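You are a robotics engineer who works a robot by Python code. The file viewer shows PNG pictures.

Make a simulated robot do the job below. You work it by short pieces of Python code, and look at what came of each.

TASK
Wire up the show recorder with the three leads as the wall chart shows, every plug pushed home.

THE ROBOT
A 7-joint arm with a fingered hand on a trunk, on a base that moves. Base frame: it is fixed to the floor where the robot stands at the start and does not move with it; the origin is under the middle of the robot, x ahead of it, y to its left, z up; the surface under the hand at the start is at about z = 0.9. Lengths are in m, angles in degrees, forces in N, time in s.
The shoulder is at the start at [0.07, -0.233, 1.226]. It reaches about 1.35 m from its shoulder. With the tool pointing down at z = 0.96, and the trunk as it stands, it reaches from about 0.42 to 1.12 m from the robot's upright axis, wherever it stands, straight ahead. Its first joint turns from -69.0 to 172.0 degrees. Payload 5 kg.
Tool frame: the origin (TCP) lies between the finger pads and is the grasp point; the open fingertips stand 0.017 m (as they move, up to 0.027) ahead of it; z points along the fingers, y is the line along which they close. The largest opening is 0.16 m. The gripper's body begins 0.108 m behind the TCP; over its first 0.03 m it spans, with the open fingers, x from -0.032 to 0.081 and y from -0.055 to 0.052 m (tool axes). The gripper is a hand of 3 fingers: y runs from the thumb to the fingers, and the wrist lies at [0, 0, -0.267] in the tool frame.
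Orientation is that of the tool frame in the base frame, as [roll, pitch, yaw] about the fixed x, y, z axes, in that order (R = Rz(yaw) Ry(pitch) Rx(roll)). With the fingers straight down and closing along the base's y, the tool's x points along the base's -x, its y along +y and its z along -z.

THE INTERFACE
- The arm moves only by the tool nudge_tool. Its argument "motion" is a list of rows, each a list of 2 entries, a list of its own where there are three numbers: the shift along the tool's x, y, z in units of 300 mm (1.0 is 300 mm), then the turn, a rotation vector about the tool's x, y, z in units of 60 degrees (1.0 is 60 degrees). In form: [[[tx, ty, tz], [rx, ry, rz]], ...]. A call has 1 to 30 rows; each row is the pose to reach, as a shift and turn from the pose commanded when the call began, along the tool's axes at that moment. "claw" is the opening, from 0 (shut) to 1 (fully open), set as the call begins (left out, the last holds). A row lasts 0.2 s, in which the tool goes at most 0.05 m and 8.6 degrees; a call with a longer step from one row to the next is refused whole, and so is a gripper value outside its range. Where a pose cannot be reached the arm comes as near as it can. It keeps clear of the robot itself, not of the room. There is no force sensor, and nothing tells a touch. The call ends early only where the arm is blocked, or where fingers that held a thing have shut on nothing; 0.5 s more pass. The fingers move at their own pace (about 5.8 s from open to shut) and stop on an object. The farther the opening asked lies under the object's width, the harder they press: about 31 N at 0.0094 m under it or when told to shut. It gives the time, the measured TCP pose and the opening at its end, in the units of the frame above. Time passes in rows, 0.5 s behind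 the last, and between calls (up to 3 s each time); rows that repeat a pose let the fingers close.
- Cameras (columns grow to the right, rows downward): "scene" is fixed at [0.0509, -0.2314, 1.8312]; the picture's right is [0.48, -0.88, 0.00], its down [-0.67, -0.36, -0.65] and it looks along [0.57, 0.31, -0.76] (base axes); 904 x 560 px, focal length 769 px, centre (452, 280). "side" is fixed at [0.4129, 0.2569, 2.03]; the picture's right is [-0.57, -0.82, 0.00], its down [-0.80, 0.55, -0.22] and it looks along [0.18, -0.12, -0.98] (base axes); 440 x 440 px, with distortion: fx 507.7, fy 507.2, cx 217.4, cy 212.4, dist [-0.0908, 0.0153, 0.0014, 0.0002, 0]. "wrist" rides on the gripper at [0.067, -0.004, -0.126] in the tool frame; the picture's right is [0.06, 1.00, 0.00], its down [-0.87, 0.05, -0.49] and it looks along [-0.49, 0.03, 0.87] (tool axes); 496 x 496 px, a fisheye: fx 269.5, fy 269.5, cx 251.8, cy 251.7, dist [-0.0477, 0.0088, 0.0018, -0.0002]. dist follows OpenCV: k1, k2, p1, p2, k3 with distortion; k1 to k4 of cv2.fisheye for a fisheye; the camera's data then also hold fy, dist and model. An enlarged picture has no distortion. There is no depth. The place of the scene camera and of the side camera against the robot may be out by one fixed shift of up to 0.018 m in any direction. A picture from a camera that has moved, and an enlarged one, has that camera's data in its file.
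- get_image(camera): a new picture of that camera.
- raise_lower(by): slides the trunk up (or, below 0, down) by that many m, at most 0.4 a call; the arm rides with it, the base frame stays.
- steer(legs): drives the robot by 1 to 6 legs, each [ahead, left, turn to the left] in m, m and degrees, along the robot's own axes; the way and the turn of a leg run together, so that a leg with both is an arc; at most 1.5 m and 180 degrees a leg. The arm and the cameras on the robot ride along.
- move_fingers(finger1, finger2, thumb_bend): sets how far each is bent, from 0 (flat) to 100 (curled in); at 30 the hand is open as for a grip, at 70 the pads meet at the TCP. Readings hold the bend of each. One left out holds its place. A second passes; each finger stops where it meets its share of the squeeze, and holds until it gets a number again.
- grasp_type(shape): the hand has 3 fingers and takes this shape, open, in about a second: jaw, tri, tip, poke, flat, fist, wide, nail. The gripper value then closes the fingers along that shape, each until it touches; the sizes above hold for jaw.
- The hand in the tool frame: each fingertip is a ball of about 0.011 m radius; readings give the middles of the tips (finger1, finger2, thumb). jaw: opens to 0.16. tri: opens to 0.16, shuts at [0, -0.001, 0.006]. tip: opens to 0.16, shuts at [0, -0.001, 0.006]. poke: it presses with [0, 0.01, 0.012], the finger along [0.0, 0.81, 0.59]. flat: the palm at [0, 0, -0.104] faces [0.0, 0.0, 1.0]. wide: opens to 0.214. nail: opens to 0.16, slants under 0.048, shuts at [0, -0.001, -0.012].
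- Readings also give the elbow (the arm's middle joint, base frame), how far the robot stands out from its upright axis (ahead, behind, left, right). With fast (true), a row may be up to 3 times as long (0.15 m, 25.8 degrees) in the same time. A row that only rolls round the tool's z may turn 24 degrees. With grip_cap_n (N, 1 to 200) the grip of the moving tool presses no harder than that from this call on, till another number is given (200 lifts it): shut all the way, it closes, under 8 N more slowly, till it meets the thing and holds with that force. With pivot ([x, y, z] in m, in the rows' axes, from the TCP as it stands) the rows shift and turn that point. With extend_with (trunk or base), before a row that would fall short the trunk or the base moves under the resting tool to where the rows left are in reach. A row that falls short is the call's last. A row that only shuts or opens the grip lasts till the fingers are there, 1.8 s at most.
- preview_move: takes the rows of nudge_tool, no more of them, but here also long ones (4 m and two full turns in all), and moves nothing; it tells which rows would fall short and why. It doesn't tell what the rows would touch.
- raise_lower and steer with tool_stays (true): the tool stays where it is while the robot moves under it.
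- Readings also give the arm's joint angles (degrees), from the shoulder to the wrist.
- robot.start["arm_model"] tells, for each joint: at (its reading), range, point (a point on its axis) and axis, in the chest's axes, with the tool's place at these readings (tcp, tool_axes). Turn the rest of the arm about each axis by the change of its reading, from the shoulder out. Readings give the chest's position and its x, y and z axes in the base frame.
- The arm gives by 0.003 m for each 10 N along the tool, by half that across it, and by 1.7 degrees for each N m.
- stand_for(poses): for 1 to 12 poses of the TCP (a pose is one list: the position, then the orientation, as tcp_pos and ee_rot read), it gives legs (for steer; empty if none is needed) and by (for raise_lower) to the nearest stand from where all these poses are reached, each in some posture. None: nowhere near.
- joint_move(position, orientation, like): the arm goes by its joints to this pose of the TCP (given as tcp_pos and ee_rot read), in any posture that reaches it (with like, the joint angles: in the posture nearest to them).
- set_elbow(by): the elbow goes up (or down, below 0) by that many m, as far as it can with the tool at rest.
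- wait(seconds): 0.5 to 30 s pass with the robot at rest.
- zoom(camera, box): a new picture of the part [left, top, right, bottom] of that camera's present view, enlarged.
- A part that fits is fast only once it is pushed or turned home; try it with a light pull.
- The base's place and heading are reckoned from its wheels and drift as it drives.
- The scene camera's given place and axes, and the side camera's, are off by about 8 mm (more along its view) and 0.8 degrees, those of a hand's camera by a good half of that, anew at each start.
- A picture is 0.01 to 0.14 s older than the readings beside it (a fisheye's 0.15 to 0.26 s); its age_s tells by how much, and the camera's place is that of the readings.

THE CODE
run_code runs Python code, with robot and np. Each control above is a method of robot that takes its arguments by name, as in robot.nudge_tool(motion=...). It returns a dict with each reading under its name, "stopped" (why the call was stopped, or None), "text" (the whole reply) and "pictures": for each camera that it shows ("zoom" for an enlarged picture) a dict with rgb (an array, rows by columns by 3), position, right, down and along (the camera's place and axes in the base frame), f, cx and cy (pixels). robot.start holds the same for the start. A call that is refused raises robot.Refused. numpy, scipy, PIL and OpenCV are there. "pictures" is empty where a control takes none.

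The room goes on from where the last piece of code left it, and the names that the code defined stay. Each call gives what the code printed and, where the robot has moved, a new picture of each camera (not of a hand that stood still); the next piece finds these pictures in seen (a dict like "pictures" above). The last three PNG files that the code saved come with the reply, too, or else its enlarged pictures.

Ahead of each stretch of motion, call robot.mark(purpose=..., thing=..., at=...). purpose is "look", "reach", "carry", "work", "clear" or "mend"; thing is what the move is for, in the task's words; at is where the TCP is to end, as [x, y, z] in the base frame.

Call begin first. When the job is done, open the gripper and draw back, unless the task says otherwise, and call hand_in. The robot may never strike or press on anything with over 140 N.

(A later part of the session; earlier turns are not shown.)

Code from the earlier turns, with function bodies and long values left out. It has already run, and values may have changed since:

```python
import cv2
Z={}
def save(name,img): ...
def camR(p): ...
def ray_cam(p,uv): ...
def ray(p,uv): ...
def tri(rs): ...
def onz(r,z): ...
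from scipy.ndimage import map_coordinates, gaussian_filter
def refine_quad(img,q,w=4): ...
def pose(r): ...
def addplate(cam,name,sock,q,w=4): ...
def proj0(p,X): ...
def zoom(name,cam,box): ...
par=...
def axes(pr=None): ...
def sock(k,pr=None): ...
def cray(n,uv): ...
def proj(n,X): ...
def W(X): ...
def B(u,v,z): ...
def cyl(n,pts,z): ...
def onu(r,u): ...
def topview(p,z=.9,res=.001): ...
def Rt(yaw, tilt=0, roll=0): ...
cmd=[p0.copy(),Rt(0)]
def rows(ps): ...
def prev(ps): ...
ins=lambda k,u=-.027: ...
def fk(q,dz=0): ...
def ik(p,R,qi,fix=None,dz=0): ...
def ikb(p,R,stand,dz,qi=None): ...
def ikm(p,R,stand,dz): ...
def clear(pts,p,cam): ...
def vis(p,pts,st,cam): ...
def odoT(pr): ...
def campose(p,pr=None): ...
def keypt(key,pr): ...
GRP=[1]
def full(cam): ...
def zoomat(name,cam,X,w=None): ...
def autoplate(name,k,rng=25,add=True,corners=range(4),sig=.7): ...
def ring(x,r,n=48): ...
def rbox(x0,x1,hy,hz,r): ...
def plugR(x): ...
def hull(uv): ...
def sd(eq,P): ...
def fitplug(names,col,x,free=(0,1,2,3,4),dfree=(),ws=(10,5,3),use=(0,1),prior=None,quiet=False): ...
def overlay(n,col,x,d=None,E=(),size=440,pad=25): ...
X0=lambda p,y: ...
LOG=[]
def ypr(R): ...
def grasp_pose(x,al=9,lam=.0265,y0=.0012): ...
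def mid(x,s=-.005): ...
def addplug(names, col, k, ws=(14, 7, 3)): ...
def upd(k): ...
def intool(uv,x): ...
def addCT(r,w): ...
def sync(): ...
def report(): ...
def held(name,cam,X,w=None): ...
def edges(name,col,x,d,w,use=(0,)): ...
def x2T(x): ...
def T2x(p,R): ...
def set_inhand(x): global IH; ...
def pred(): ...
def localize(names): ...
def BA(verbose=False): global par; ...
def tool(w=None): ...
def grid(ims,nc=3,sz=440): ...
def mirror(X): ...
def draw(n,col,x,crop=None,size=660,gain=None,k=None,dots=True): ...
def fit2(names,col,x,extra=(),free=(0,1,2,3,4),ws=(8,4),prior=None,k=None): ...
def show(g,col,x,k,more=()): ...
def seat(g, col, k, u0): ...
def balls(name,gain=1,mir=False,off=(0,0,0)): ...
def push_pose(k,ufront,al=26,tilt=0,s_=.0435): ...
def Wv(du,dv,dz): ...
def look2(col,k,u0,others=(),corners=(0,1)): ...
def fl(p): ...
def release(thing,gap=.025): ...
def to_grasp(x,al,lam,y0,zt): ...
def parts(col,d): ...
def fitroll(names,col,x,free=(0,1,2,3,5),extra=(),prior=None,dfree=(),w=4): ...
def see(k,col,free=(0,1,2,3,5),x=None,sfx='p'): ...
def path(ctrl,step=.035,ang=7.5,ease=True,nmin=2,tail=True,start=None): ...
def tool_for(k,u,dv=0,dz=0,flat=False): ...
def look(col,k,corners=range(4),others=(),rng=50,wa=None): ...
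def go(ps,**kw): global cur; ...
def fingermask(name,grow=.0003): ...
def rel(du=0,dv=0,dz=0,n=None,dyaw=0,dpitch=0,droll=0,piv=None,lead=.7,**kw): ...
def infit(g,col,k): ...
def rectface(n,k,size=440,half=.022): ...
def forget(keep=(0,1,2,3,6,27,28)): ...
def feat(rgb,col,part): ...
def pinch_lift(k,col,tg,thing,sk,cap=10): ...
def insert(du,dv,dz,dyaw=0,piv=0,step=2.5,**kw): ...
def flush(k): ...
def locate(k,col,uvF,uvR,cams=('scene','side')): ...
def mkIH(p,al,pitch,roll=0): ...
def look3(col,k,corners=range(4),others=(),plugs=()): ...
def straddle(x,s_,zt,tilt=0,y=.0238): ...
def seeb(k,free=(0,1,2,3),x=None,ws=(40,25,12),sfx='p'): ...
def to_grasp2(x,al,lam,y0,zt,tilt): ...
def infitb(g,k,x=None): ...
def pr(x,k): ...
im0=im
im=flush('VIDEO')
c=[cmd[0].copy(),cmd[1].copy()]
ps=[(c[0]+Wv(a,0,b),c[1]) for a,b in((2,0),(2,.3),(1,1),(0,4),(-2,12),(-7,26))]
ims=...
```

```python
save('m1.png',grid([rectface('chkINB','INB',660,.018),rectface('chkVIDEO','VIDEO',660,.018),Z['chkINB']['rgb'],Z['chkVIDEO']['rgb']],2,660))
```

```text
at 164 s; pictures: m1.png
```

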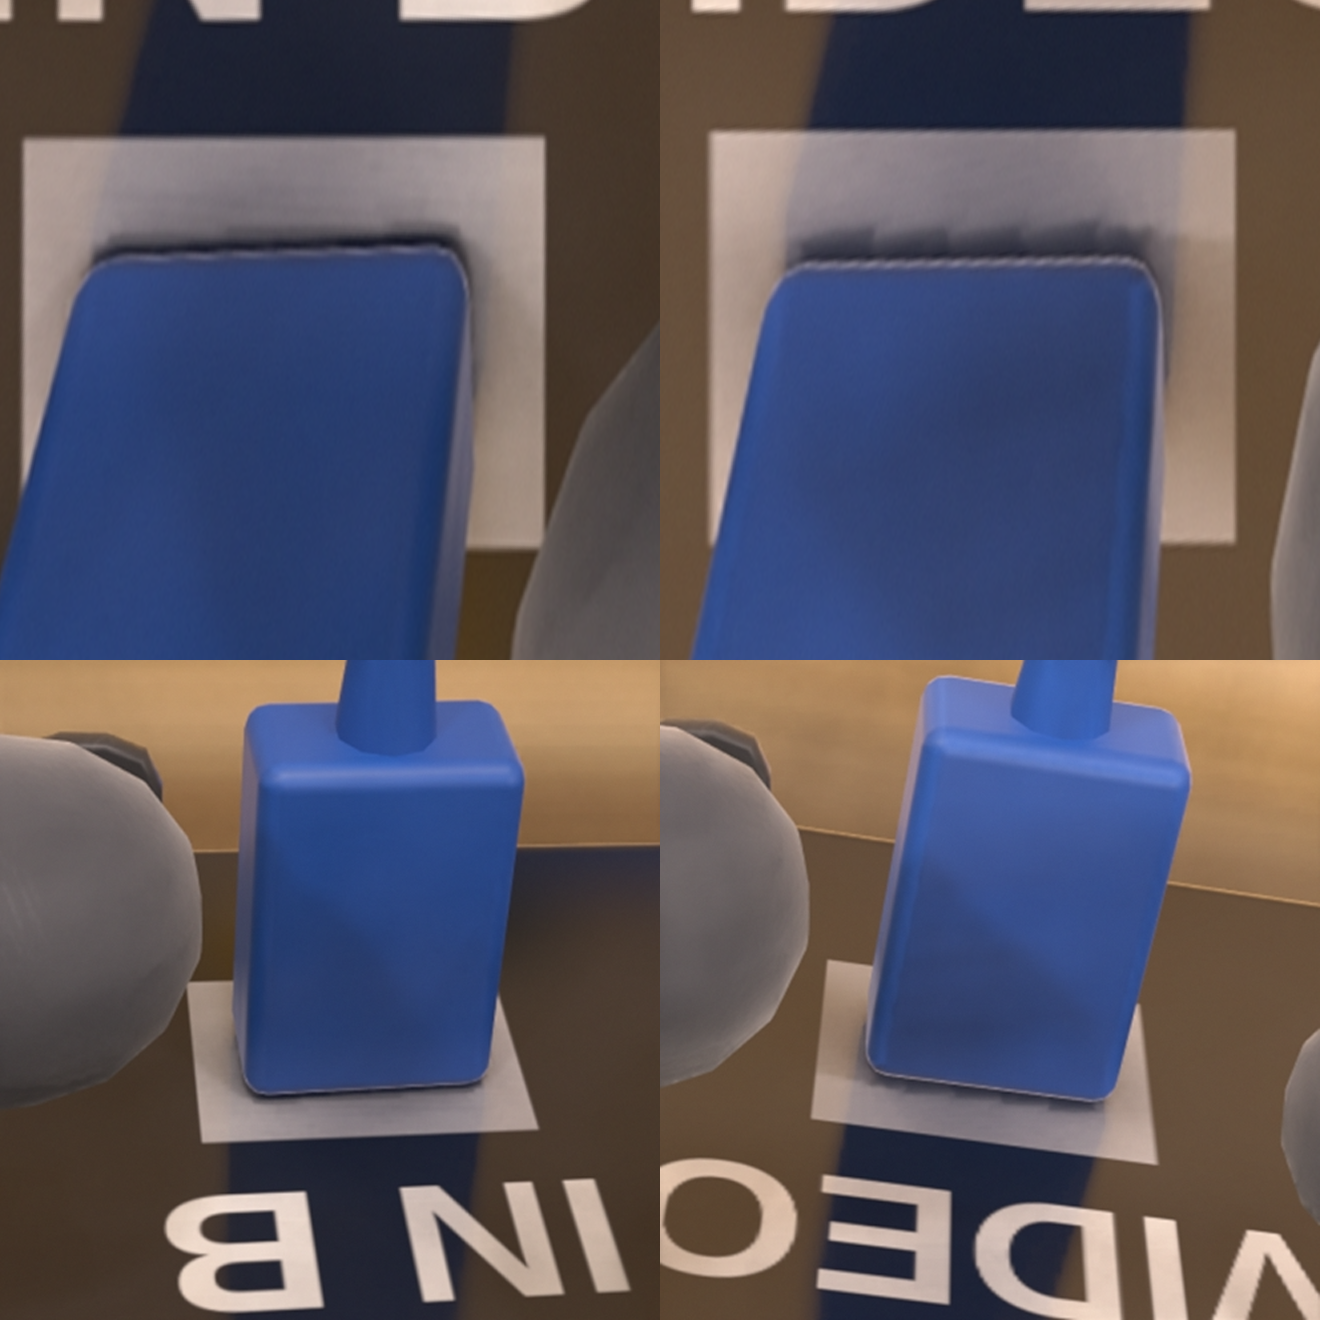

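```python
G0=GRP[0]; out=[]; FX={}
for n,k in (('chkINB','INB'),('chkVIDEO','VIDEO')):
    GRP[0]=Z[n]['grp']; im_=autoplate(n,k,40); localize([]); 
    x0=np.r_[sock(k)-[0,0,.0003],par['wall'][0],0,0]
    xx,d,i=fitplug([n],'blue',x0,free=range(6),ws=(12,6,4,3),use=(0,)); pr(xx,k); FX[k]=xx
    xy,d,i=fitplug([n],'blue',x0,free=(0,1,3,4,5),ws=(12,6,4,3),use=(0,)); pr(xy,k)
    print('cam',W(campose(Z[n])[0])-W(sock(k)))
    out+=[im_,draw(n,'blue',x0),draw(n,'blue',xx)]
GRP[0]=G0
save('m1.png',grid(out,3,496))
```

```text
chkINB INB shift [21.1 -3.3] score 38.0 shape 3.1
G73 [ 0.2641 -2.0697  0.1117  1.8018 -2.7106 -0.5587] +- [0.6  0.67 0.5  3.11 3.66 2.67] rms 1.83
blue front [ 0.6516 -0.1626  0.9851] W [-0.0019  0.0184  0.9851] ypr [-15.3  -3.5  -1.8] dims [0.0104 0.032  0.0069 0.009  0.006  0.0023] med 0.3 n 139
front-sock [-1.9 -0.2  1.5] tip-sock [ 7.1 -0.2  1. ] ypr err [ 0.3 -3.5 -1.8]
blue front [ 0.6533 -0.1629  0.9833] W [-0.0002  0.0186  0.9833] ypr [-16.4  -0.4  -3.7] dims [0.0104 0.032  0.0069 0.009  0.006  0.0023] med 0.7 n 135
front-sock [-0.2 -0.  -0.3] tip-sock [ 8.8 -0.2 -0.4] ypr err [-0.8 -0.4 -3.7]
cam [-0.1122 -0.025   0.1428]
chkVIDEO VIDEO shift [ 8.3 -1.8] score 37.0 shape 4.2
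G85 [ 1.0912 -0.8938 -1.4612 -0.3891 -0.9489 -1.101 ] +- [0.51 0.48 0.49 2.82 2.57 2.6 ] rms 2.11
blue front [0.7278 0.1072 0.9837] W [-0.0011  0.2988  0.9837] ypr [-15.   -1.2  -0.8] dims [0.0104 0.032  0.0069 0.009  0.006  0.0023] med 0.38 n 138
front-sock [-1.1 -0.   0. ] tip-sock [ 7.9  0.1 -0.1] ypr err [ 0.6 -1.2 -0.8]
blue front [0.7281 0.1072 0.9833] W [-0.0007  0.2989  0.9833] ypr [-15.1  -0.4  -1.5] dims [0.0104 0.032  0.0069 0.009  0.006  0.0023] med 0.48 n 137
front-sock [-0.7  0.  -0.3] tip-sock [ 8.3  0.1 -0.4] ypr err [ 0.5 -0.4 -1.5]
cam [-0.1072 -0.02    0.1432]
at 164 s; pictures: m1.png
```

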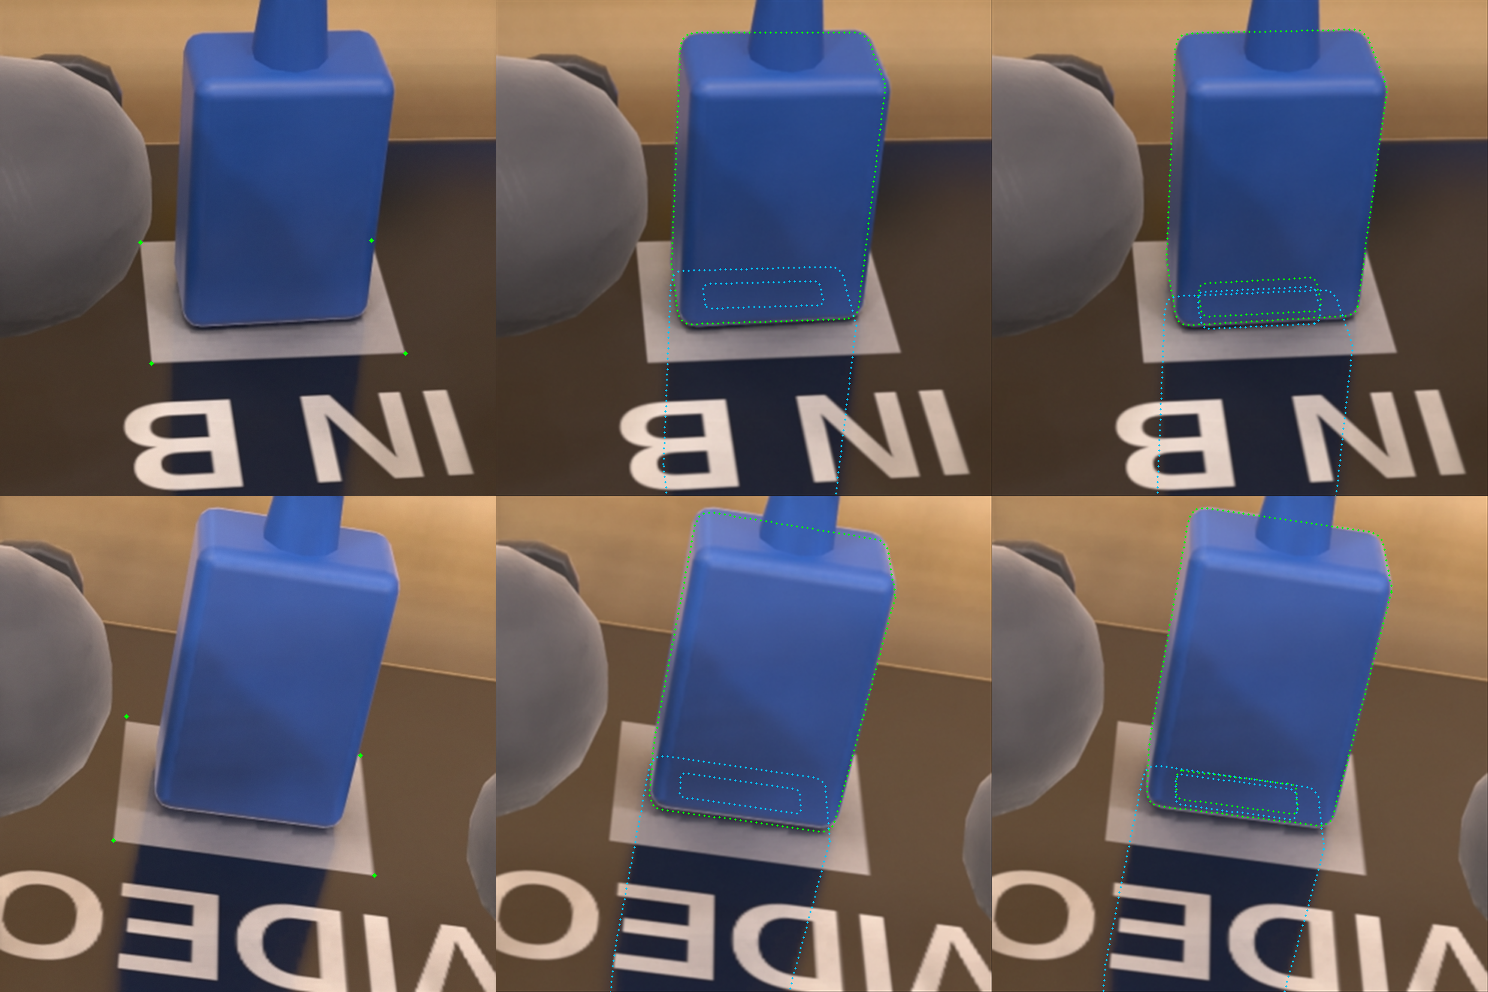

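```python
names=['OUT','MICB','DCOUT','DCIN','INB','VIDEO']
L={k:[] for k in names}
for n,p in Z.items():
    if p.get('cam')!='wrist' or p.get('old'): continue
    try: o,R=campose(p)
    except Exception as e: continue
    for k in names:
        uv=proj(n,sock(k)); d=np.linalg.norm(o-sock(k))
        if (sock(k)-o)@R[:,2]>0 and 90<uv[0]<406 and 90<uv[1]<406 and p['f']>700: L[k].append((n,round(d,3)))
for k in names: print(k,L[k])
for i,r in enumerate(LOG): print(i-len(LOG)+GRP[0]+1,r['time'],W(np.array(r['tcp_pos'])),r['chest axes'][2][0],r['finger_gap'],end=' | ' if i%2 else '\n')
```

```text
OUT [('w1OUT', np.float64(0.458)), ('w6', np.float64(0.195)), ('w6OUT', np.float64(0.195)), ('w6b', np.float64(0.195)), ('w7b', np.float64(0.187)), ('w8b', np.float64(0.178)), ('w9b', np.float64(0.172)), ('w9f', np.float64(0.172)), ('w9c', np.float64(0.172)), ('w10b', np.float64(0.183)), ('w10a', np.float64(0.183)), ('w11b', np.float64(0.173)), ('w11a', np.float64(0.173)), ('w12b', np.float64(0.173)), ('w12a', np.float64(0.173)), ('w13b', np.float64(0.174)), ('w13a', np.float64(0.174)), ('w14b', np.float64(0.175)), ('w14a', np.float64(0.175))]
MICB [('w1MICB', np.float64(0.403)), ('w21b', np.float64(0.246)), ('w27b', np.float64(0.183)), ('w28b', np.float64(0.174)), ('w29b', np.float64(0.174)), ('w30b', np.float64(0.162)), ('w31b', np.float64(0.156)), ('w31a', np.float64(0.156)), ('w32b', np.float64(0.156)), ('w32a', np.float64(0.156)), ('w33b', np.float64(0.156)), ('w33a', np.float64(0.156)), ('chkMICB', np.float64(0.203))]
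DCOUT [('w35b', np.float64(0.139)), ('w43b', np.float64(0.172)), ('w44b', np.float64(0.162)), ('w45b', np.float64(0.157)), ('w45a', np.float64(0.157)), ('w46b', np.float64(0.155)), ('w47b', np.float64(0.155))]
DCIN [('w1DCIN', np.float64(0.42)), ('w21DCIN', np.float64(0.258)), ('w53b', np.float64(0.17)), ('w54b', np.float64(0.163)), ('w55b', np.float64(0.155)), ('w56b', np.float64(0.157)), ('chkDCIN', np.float64(0.186))]
INB [('w58INB', np.float64(0.151)), ('w67b', np.float64(0.179)), ('w68b', np.float64(0.166)), ('w69b', np.float64(0.167)), ('w70b', np.float64(0.16)), ('w70p', np.float64(0.16)), ('w71b', np.float64(0.159)), ('w72b', np.float64(0.159)), ('chkINB', np.float64(0.183))]
VIDEO [('w78b', np.float64(0.171)), ('w79b', np.float64(0.165)), ('w80b', np.float64(0.162)), ('w81b', np.float64(0.156)), ('w82b', np.float64(0.156)), ('w83b', np.float64(0.157)), ('w84b', np.float64(0.157)), ('chkVIDEO', np.float64(0.18))]
2 7.9 [-0.1829  0.4097  0.9576] 0.0024 0.0248
3 9.4 [-0.1822  0.4109  0.9186] 0.0021 0.0248 | 4 10.8 [-0.1826  0.4118  0.9196] 0.002 0.0062
5 12.6 [-0.1857  0.4122  0.9608] 0.0022 0.0049 | 6 16.3 [-0.0698  0.5658  0.9956] 0.0033 0.0049
7 18.2 [-0.0563  0.5648  0.9965] 0.0033 0.0049 | 8 20.0 [-0.04    0.5665  0.9961] 0.0025 0.005
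9 21.5 [-0.0307  0.567   0.9983] 0.0014 0.0051 | 10 23.5 [-0.0612  0.5629  0.9891] 0.0032 0.0215
11 26.2 [-0.0475  0.5621  0.989 ] 0.002 0.0 | 12 27.1 [-0.0476  0.5623  0.9876] 0.0008 0.0
13 28.2 [-0.0484  0.5625  0.9885] 0.0027 0.0 | 14 28.8 [-0.0488  0.5623  0.9889] 0.0033 0.0
15 31.1 [-0.0578  0.5633  1.015 ] 0.003 0.026 | 16 35.7 [-0.186   0.1796  0.9435] 0.0015 0.026
17 36.9 [-0.1824  0.1816  0.9193] 0.0015 0.0265 | 18 37.8 [-0.1819  0.1835  0.9158] 0.0012 0.0199
19 39.1 [-0.1796  0.1832  0.9167] 0.0009 0.0163 | 20 40.8 [-0.1813  0.1817  0.9185] 0.0015 0.0112
21 42.8 [-0.1439  0.2869  0.9864] 0.0022 0.0001 | 22 43.7 [-0.1442  0.2868  0.9864] 0.0021 0.1601
23 47.0 [-0.1621  0.2066  0.9356] 0.0018 0.0261 | 24 48.8 [-0.1635  0.209   0.9042] 0.0018 0.0228
25 50.3 [-0.1627  0.2091  0.9024] 0.0018 0.0062 | 26 52.2 [-0.1645  0.2098  0.9462] 0.0017 0.0041
27 55.8 [-0.0705  0.376   0.9787] 0.0029 0.004 | 28 57.1 [-0.0591  0.3767  0.9803] 0.0028 0.0027
29 57.8 [-0.0586  0.3774  0.9805] 0.0028 0.0027 | 30 59.8 [-0.0387  0.3743  0.9792] 0.002 0.0022
31 61.4 [-0.0281  0.3754  0.9791] 0.0012 0.0026 | 32 62.0 [-0.0278  0.3753  0.9792] 0.0008 0.0026
33 63.1 [-0.0281  0.3754  0.9795] 0.0035 0.0025 | 34 64.9 [-0.0376  0.3751  1.0065] 0.003 0.0257
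35 69.4 [-0.0494 -0.1369  0.9267] 0.0014 0.0257 | 36 70.7 [-0.0501 -0.1357  0.903 ] 0.0015 0.0257
37 73.7 [-0.1068 -0.1319  0.9215] 0.001 0.0257 | 38 77.5 [-0.1056 -0.099   0.9236] 0.0011 0.0215
39 79.0 [-0.1026 -0.0975  0.902 ] 0.0011 0.0215 | 40 81.0 [-0.1022 -0.0978  0.9014] 0.0011 0.0036
41 82.5 [-0.1028 -0.0976  0.9375] 0.001 0.0037 | 42 85.1 [-0.2198 -0.2304  0.9804] 0.0001 0.0034
43 88.4 [-0.0521 -0.1138  0.9799] 0.0015 0.0034 | 44 89.8 [-0.0374 -0.1132  0.9796] 0.0015 0.0019
45 91.8 [-0.0288 -0.1146  0.9788] 0.0009 0.0008 | 46 92.6 [-0.0276 -0.1153  0.9805] -0.0004 0.0008
47 93.5 [-0.0271 -0.1147  0.9796] 0.0016 0.0007 | 48 95.2 [-0.0353 -0.1147  1.0072] 0.0012 0.0209
49 98.6 [-0.0988  0.3057  0.9272] 0.0025 0.0209 | 50 100.1 [-0.0962  0.3047  0.902 ] 0.0026 0.0209
51 102.0 [-0.0977  0.3053  0.901 ] 0.0023 0.0035 | 52 103.6 [-0.0993  0.3054  0.9376] 0.0024 0.0028
53 106.8 [-0.0498  0.2255  0.9783] 0.0024 0.0017 | 54 107.9 [-0.0391  0.2284  0.9792] 0.0024 0.0017
55 110.2 [-0.0282  0.2284  0.9806] 0.001 0.0014 | 56 111.1 [-0.0289  0.2286  0.9792] 0.0028 0.0012
57 112.8 [-0.037   0.2283  1.0048] 0.0021 0.0233 | 58 115.5 [-0.0466  0.0634  0.9285] 0.0017 0.0468
59 117.0 [-0.0317  0.0647  0.9043] 0.0018 0.0468 | 60 120.1 [-0.1066  0.0597  0.9285] 0.0014 0.0436
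61 123.4 [-0.1034  0.0819  0.9256] 0.0017 0.0307 | 62 124.9 [-0.103   0.0819  0.9044] 0.0018 0.0307
63 126.2 [-0.102   0.0835  0.902 ] 0.0018 0.0122 | 64 128.3 [-0.1013  0.0828  0.93  ] 0.0017 0.0069
65 130.8 [-0.191  -0.0299  1.04  ] 0.0002 0.0068 | 66 133.5 [-0.2081 -0.1456  1.0511] 0.0 0.0068
67 137.2 [-0.0542  0.0234  0.9814] 0.0015 0.0068 | 68 138.3 [-0.0407  0.0202  0.9784] 0.0017 0.0068
69 139.1 [-0.0394  0.0218  0.982 ] 0.0016 0.0068 | 70 140.8 [-0.0305  0.0212  0.9837] 0.0007 0.007
71 141.6 [-0.0268  0.0229  0.9834] 0.0001 0.0064 | 72 142.5 [-0.029   0.0229  0.983 ] 0.0019 0.006
73 144.2 [-0.0352  0.0213  1.0089] 0.0013 0.0299 | 74 147.9 [-0.1071  0.2985  0.9258] 0.0023 0.0299
75 149.4 [-0.1078  0.3     0.9037] 0.0024 0.0299 | 76 150.7 [-0.1075  0.2996  0.9027] 0.0023 0.0138
77 152.7 [-0.108   0.2991  0.9341] 0.0023 0.0108 | 78 156.5 [-0.0516  0.2976  0.9803] 0.0025 0.0104
79 157.6 [-0.0397  0.2989  0.9806] 0.0026 0.0104 | 80 158.3 [-0.0356  0.2989  0.9796] 0.0025 0.0103
81 159.9 [-0.0257  0.2997  0.9805] 0.0013 0.0103 | 82 160.6 [-0.0237  0.2993  0.982 ] 0.0009 0.0104
83 161.5 [-0.0245  0.2987  0.981 ] 0.0026 0.0104 | 84 162.0 [-0.0255  0.2982  0.9804] 0.0031 0.0103
85 163.7 [-0.0361  0.2994  1.0051] 0.0022 0.03 |
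at 164 s; pictures: none, as the robot has not moved
```

```python
def strip(n,k):
    im=rectface(n,k,880); gr=gaussian_filter(im.astype(float).mean(2),1)
    pf=np.median(gr[:,300:580],1); d=np.diff(pf); y0=150+np.argmax(d[150:330])
    s=im[y0-20:y0+220,110:770].copy(); cv2.putText(s,n+' '+k,(5,230),0,.7,(0,255,0),2)
    for m in range(0,11): cv2.line(s,(0,20+20*m),(14 if m%5 else 30,20+20*m),(0,255,0),1)
    s[140,::6]=(0,255,0)
    return s
seq=[[('w71b','INB'),('w72b','INB'),('chkINB','INB'),('w55b','DCIN'),('w56b','DCIN')],[('w81b','VIDEO'),('w82b','VIDEO'),('w83b','VIDEO'),('w84b','VIDEO'),('chkVIDEO','VIDEO')]]
save('m1.png',np.hstack([np.vstack([strip(*a) for a in c]) for c in seq]))
seq=[[('w45b','DCOUT'),('w46b','DCOUT'),('w47b','DCOUT')],[('w31b','MICB'),('w32b','MICB'),('w33b','MICB')]]
save('m2.png',np.hstack([np.vstack([strip(*a) for a in c]) for c in seq]))
ims=[]
for k in ('OUT','INB','DCOUT'):
    zoomat('fs'+k,'scene',sock(k)-axes()[0]*.008); a=Z['fs'+k]['rgb']; H,Wd=a.shape[:2]; ims.append(a[H//2-130:H//2+130,Wd//2-130:Wd//2+130])
save('m3.png',grid(ims,3,496))
```

```text
at 164 s; pictures: m1.png, m2.png, m3.png
```

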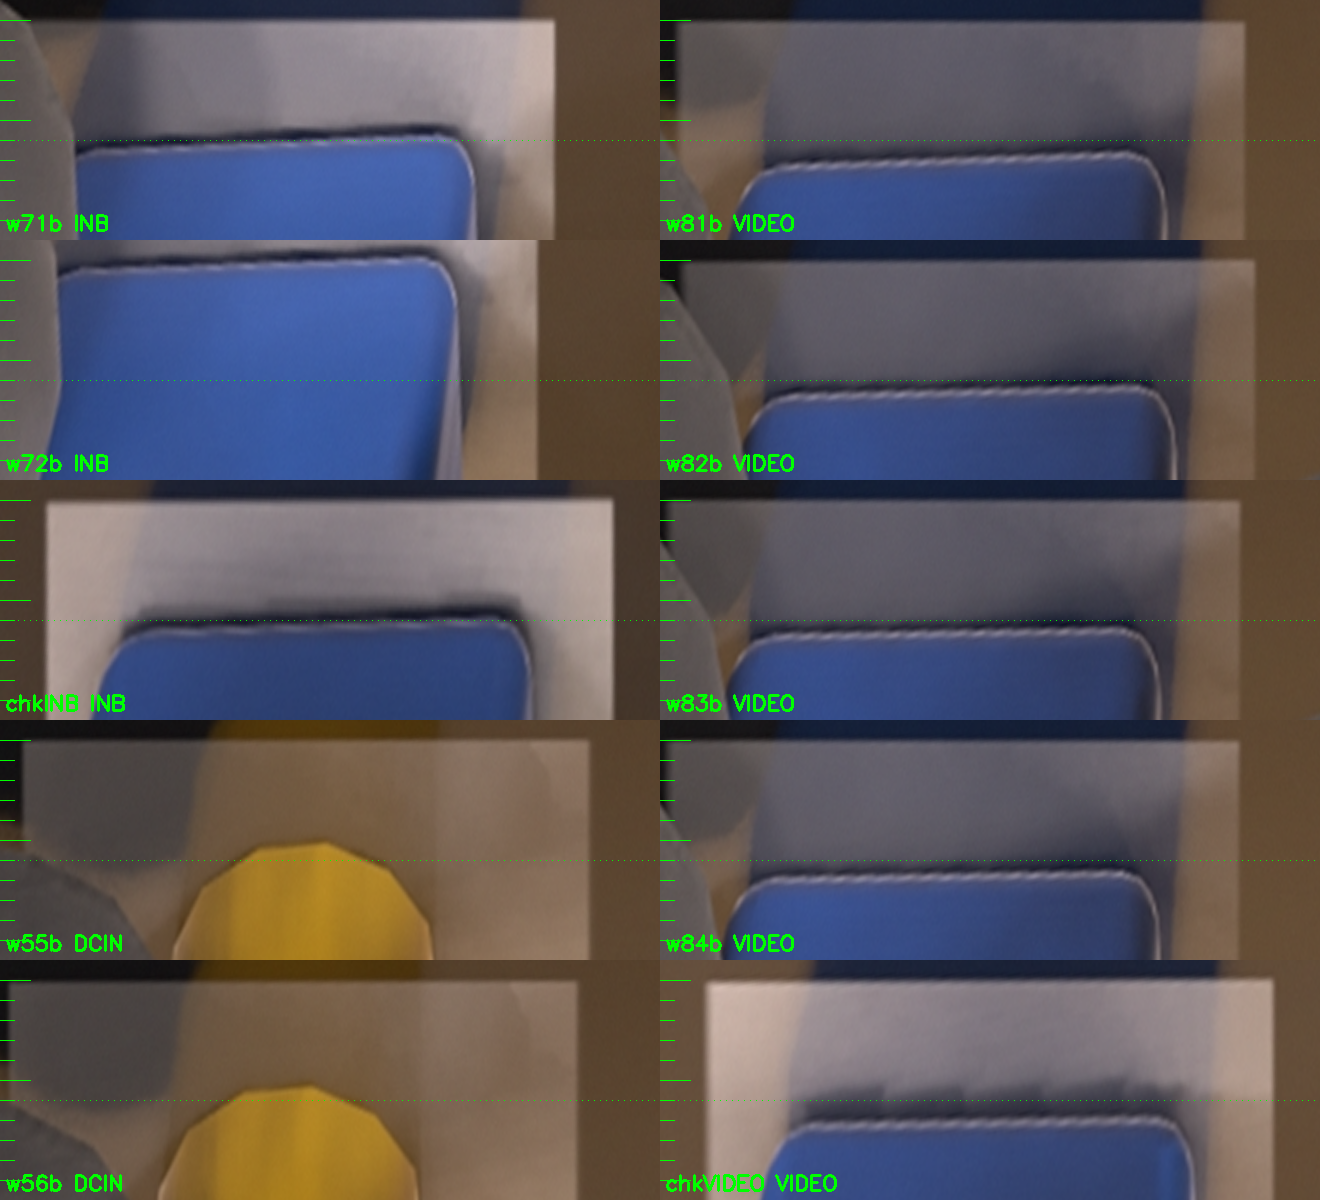

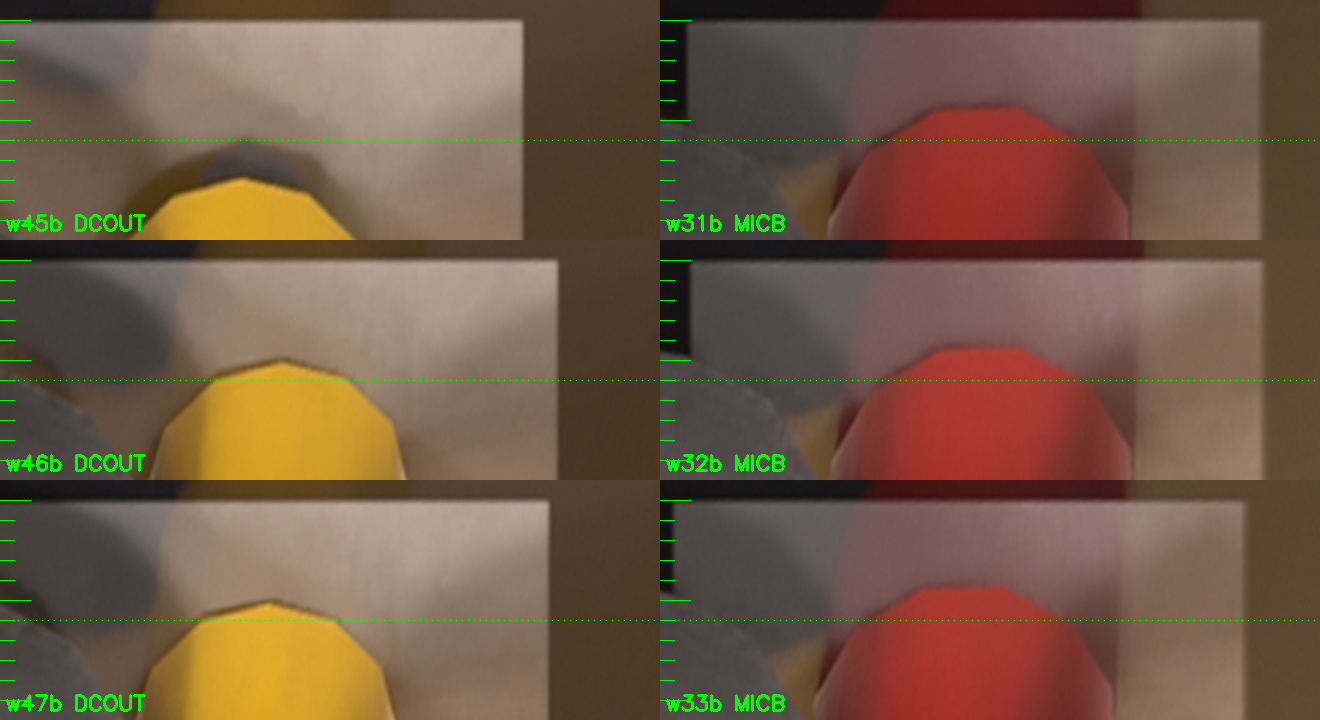

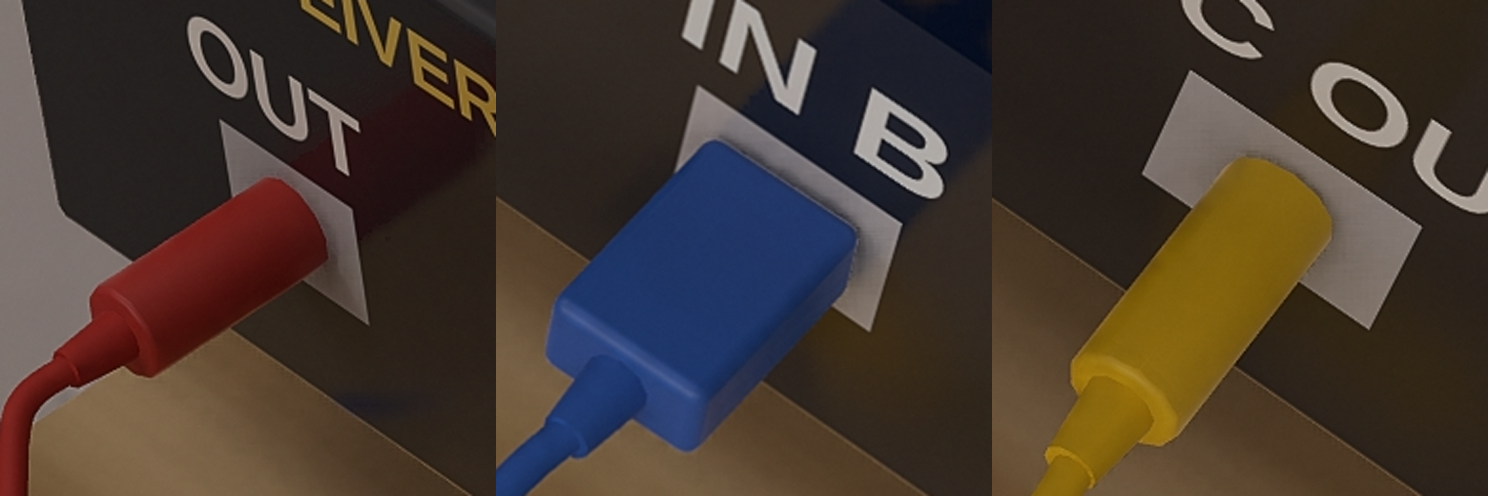

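```python
IH=mkIH([-.029,-.0022,-.0018],6,-1.7,-1.2)
tp,tR=tool_for('VIDEO',-.0007,dz=.0001,flat=True); p,R=tool(); print(W(p),ypr(R),'->',W(tp),ypr(tR),'cmd',W(cmd[0]))
tg=tp+(cmd[0]-p)*.7; print(W(tg))
robot.mark(purpose='mend',thing='second blue plug in VIDEO (stands proud)',at=fl(tg))
ps=path([(tg+Wv(-1,0,8),tR),(tg,tR)],step=.012); print(len(ps))
go(ps)
im=flush('VIDEO'); g='w%db'%GRP[0]
xs=seeb('bL',free=(0,1,3),x=np.r_[sock('VIDEO')-[0,0,.0003]+Wv(-.7,0,0),par['wall'][0],0,0],ws=(25,12))
save('m2.png',np.vstack([strip('chkVIDEO','VIDEO'),strip(g,'VIDEO')]))
```

```text
[-0.0343  0.2966  1.0043] [-8.0418  1.9565  1.4151] -> [-0.0297  0.2981  0.9807] [-9.5863  1.8161  1.0158] cmd [-0.0343  0.2987  1.0066]
[-0.0297  0.2995  0.9823]
7
t 165.1 stop None W [-0.0314  0.2985  0.9808] ytr [-9.51  1.44  1.12] gap 0.03 err [-1.7 -0.9 -1.4] [ 0.07 -0.38  0.1 ] read-cam [1.1 0.8 1.7]
  tips [[0.0147, 0.0259, -0.0106], [-0.0149, 0.0258, -0.0122], [0.0002, -0.0283, -0.013]] bend [67.0, 67.0, 52.0] 
  q [119.8, 11.3, -115.5, 103.8, -62.8, 22.8, 63.8] elbow [-0.32 -0.01  1.49] trunk [-0.616, 0.324]
tool [-0.0314  0.2985  0.9808] cmd [-0.0297  0.2995  0.9823] chest [0.0027, -0.0044, 1.0]
blue front [0.7262 0.1086 0.9833] W [-0.003   0.2997  0.9833] ypr [-14.8   0.    0. ] dims [0.0104 0.032  0.0069 0.009  0.006  0.0023] med 0.23 n 105
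tool [-0.0314  0.2985  0.9808] front in tool [-0.0284 -0.0018 -0.0018] alpha 5.3
at 165 s; pictures: scene, wrist, side, m1.png, m2.png
```

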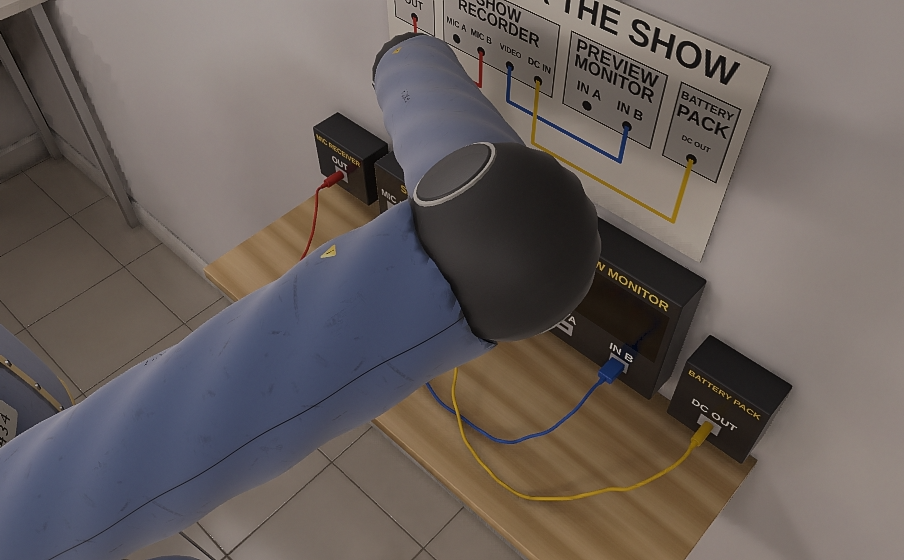

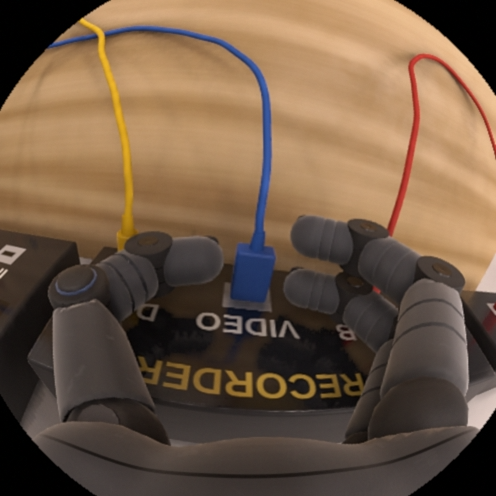

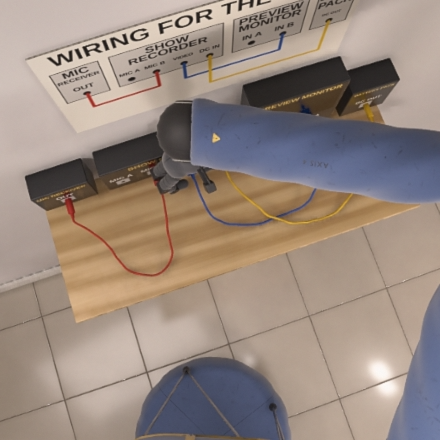

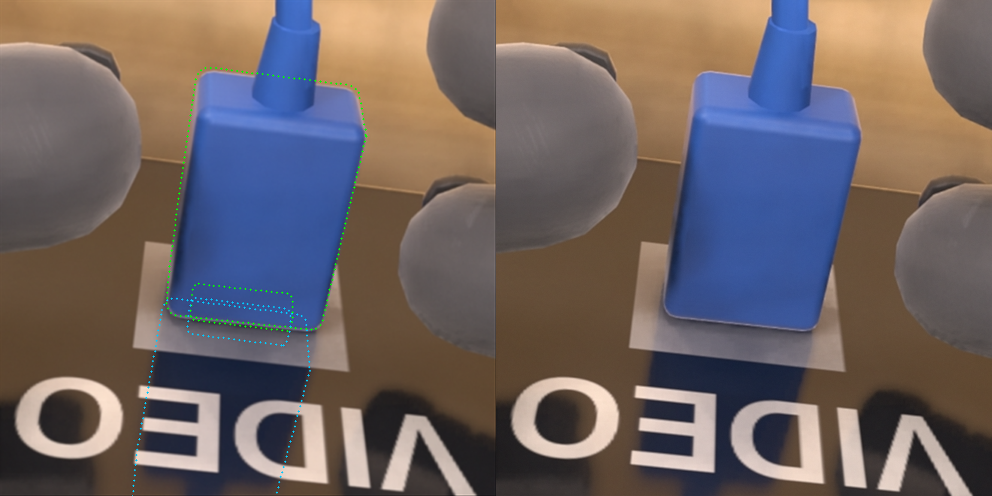

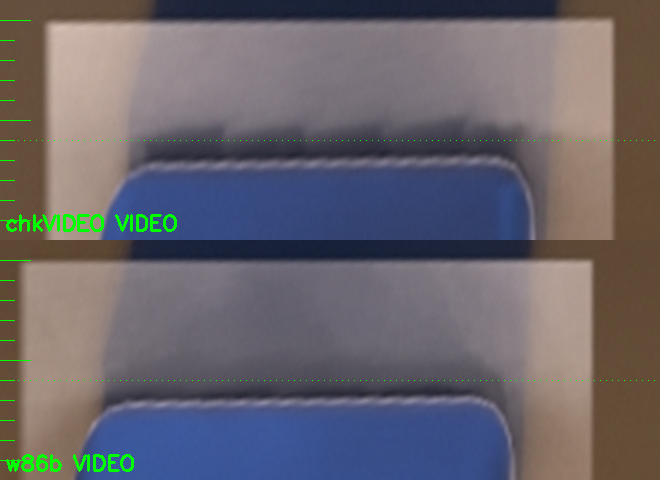

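```python
go([(cmd[0]+Wv(.8,0,-.3),cmd[1])]*6,claw=0,grip_cap_n=18)
im=flush('VIDEO'); g='w%db'%GRP[0]; held(g+'a','wrist',sock('VIDEO')-axes()[0]*.016,110)
save('m1.png',grid([Z[g+'a']['rgb'],im],2,496))
save('m2.png',np.vstack([strip('w86b','VIDEO'),strip(g,'VIDEO')]))
```

```text
t 167.7 stop None W [-0.0301  0.2992  0.9825] ytr [-9.49  1.5   1.15] gap 0.01 err [-1.2 -0.3  0.5] [ 0.09 -0.32  0.13] read-cam [-0.4 -0.3 -1.4]
  tips [[0.015, 0.0131, -0.0116], [-0.015, 0.0167, -0.0117], [0.0002, -0.0198, -0.0124]] bend [74.0, 72.0, 57.0] 
  q [119.8, 11.2, -115.5, 103.6, -62.8, 22.7, 63.8] elbow [-0.32 -0.01  1.49] trunk [-0.616, 0.324]
tool [-0.0301  0.2992  0.9825] cmd [-0.0289  0.2995  0.982 ] chest [0.0025, -0.0045, 1.0]
at 168 s; pictures: scene, wrist, side, m1.png, m2.png
```

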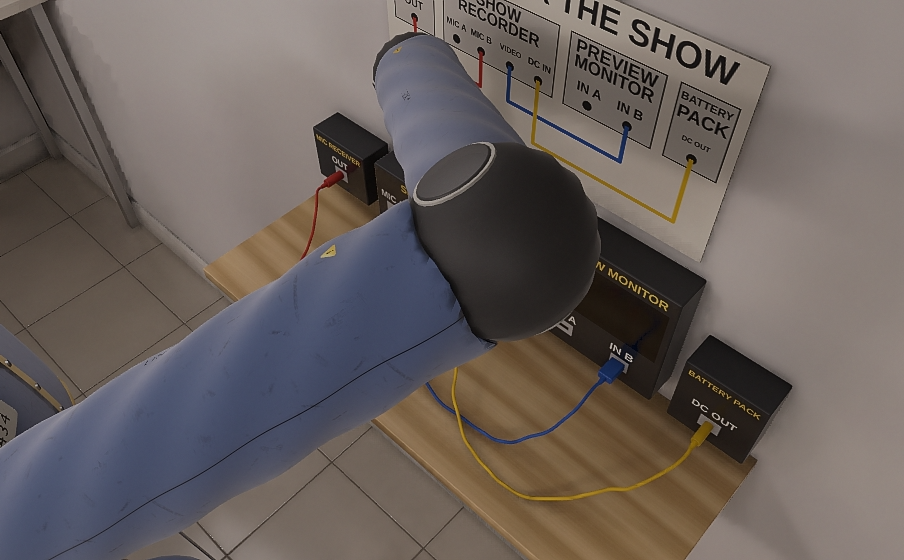

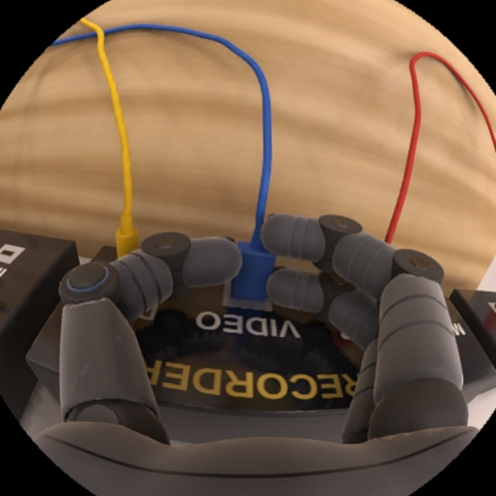

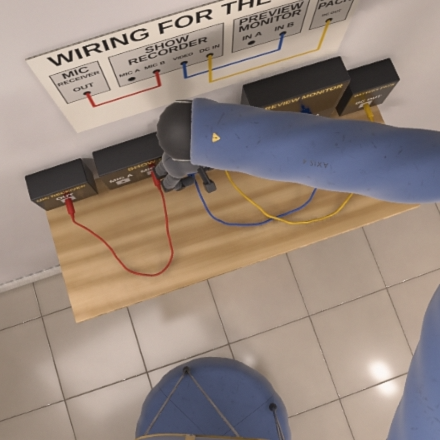

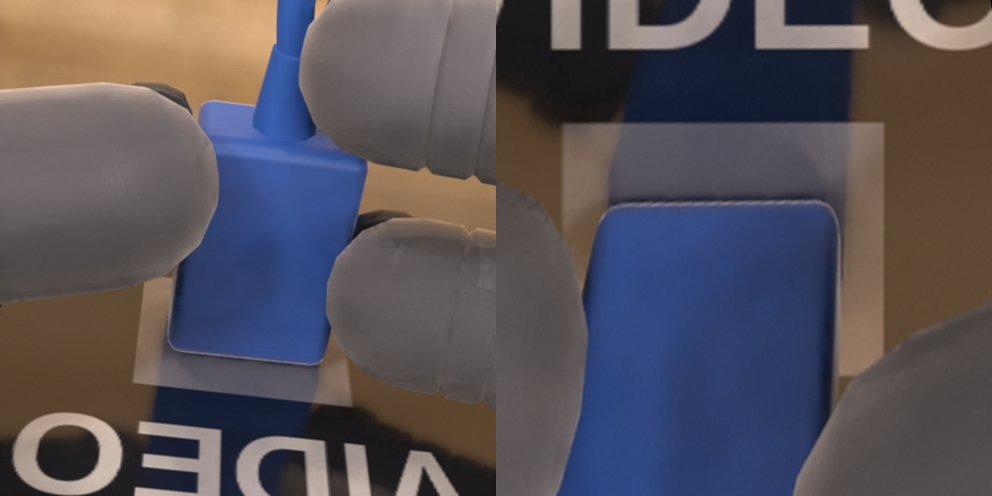

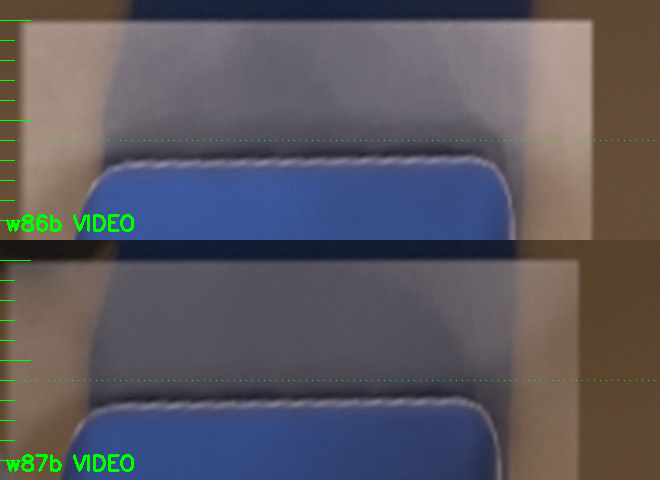

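```python
robot.mark(purpose='work',thing='second blue plug home in VIDEO',at=fl(cmd[0]+Wv(1,0,0)))
rel(7.5,0,0.3,n=5)
im=flush('VIDEO'); g='w%db'%GRP[0]; held(g+'a','wrist',sock('VIDEO')-axes()[0]*.016,110)
save('m1.png',grid([Z[g+'a']['rgb'],im],2,496))
save('m2.png',np.vstack([strip('w87b','VIDEO'),strip(g,'VIDEO'),strip('w82b','VIDEO'),strip('w71b','INB')]))
```

```text
t 168.8 stop None W [-0.0246  0.2979  0.9841] ytr [-9.55  1.59  1.17] gap 0.0079 err [-3.2 -1.6  1.8] [ 0.04 -0.23  0.16] read-cam [ 0.5 -0.8 -0.5]
  tips [[0.0151, 0.0025, -0.016], [-0.0147, 0.0187, -0.0118], [-0.0002, -0.017, -0.0142]] bend [78.0, 71.0, 58.0] 
  q [119.6, 10.9, -115.6, 102.6, -63.0, 23.1, 63.1] elbow [-0.31 -0.01  1.49] trunk [-0.616, 0.324]
tool [-0.0246  0.2979  0.9841] cmd [-0.0214  0.2995  0.9823] chest [0.0015, -0.0044, 1.0]
at 169 s; pictures: scene, wrist, side, m1.png, m2.png
```

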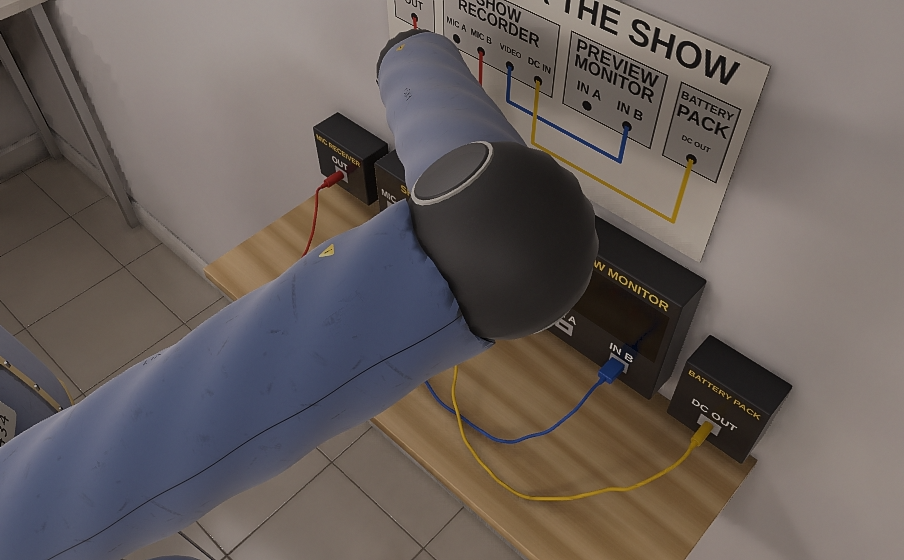

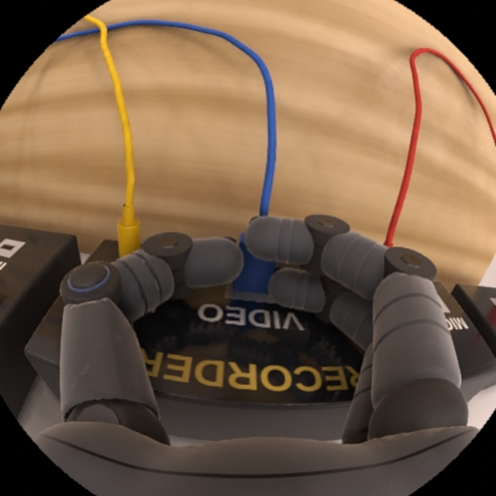

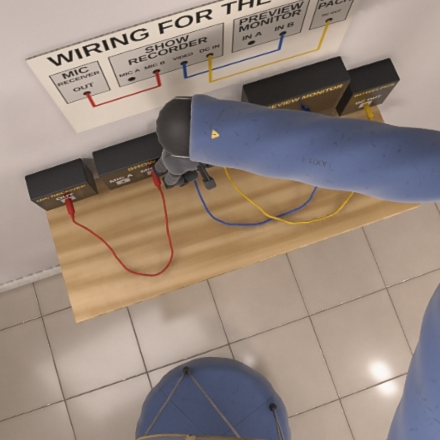

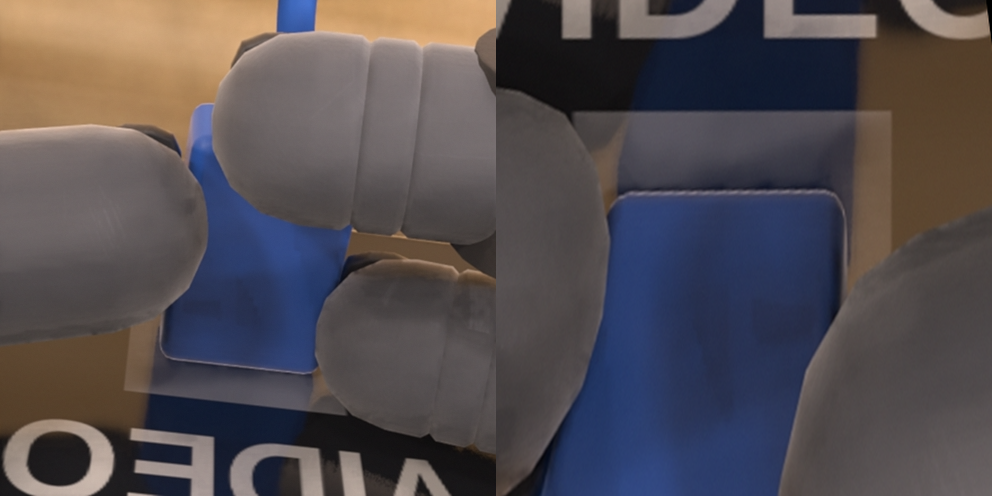

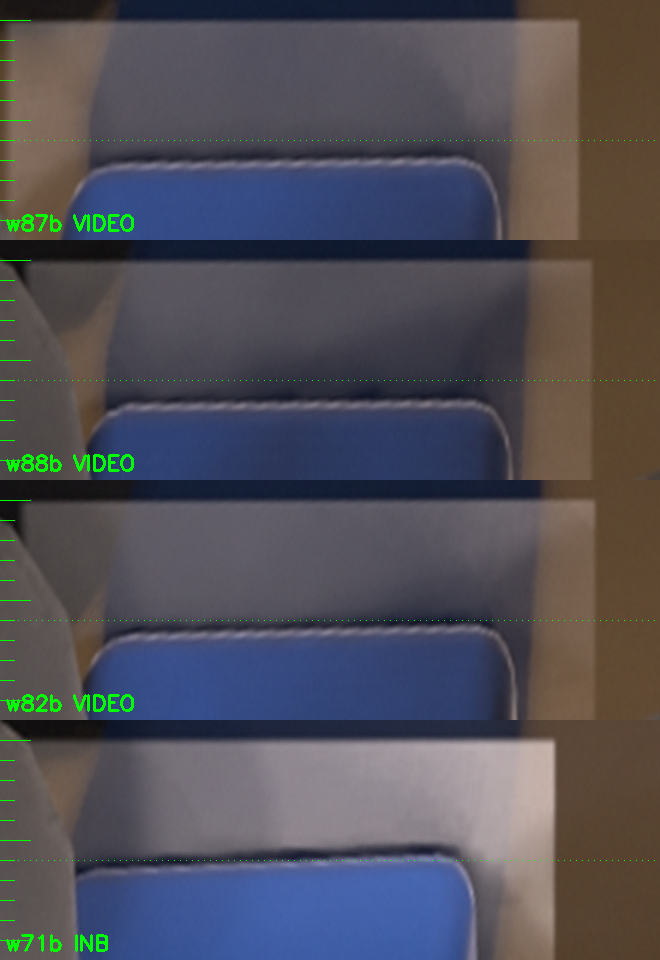

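```python
c=[cmd[0].copy(),cmd[1].copy()]
ps=[(c[0]+Wv(a,0,b),c[1]) for a,b in((-1,.5),(-2.5,1),(-3,1.5),(-3.5,3),(-5,7),(-8,16),(-12,28))]
robot.mark(purpose='clear',thing='second blue plug in VIDEO',at=fl(ps[-1][0])); go(ps,claw=.034/.16)
zoomat('chk2','wrist',sock('VIDEO')-axes()[0]*.008)
zoomat('chk2m','wrist',sock('VIDEO')+axes()[0]*.016)
zoomat('chk2w','wrist',sock('VIDEO'),130)
save('m1.png',grid([Z['chk2']['rgb'],Z['chk2m']['rgb'],Z['chk2w']['rgb']],3,496))
save('m2.png',np.vstack([strip('chkVIDEO','VIDEO'),strip('chk2','VIDEO'),strip('chkINB','INB')]))
```

```text
t 170.7 stop None W [-0.0347  0.3002  1.0096] ytr [-9.52  1.62  1.19] gap 0.0346 err [-1.3  0.7 -0.6] [ 0.07 -0.2   0.17] read-cam [-0.7  0.7 -0.4]
  tips [[0.0152, 0.027, -0.012], [-0.0149, 0.0272, -0.0121], [0.0009, -0.0288, -0.0125]] bend [67.0, 66.0, 52.0] 
  q [121.3, 11.8, -114.0, 103.9, -64.3, 24.5, 63.7] elbow [-0.33 -0.01  1.5 ] trunk [-0.616, 0.324]
at 171 s; pictures: scene, wrist, side, m1.png, m2.png
```

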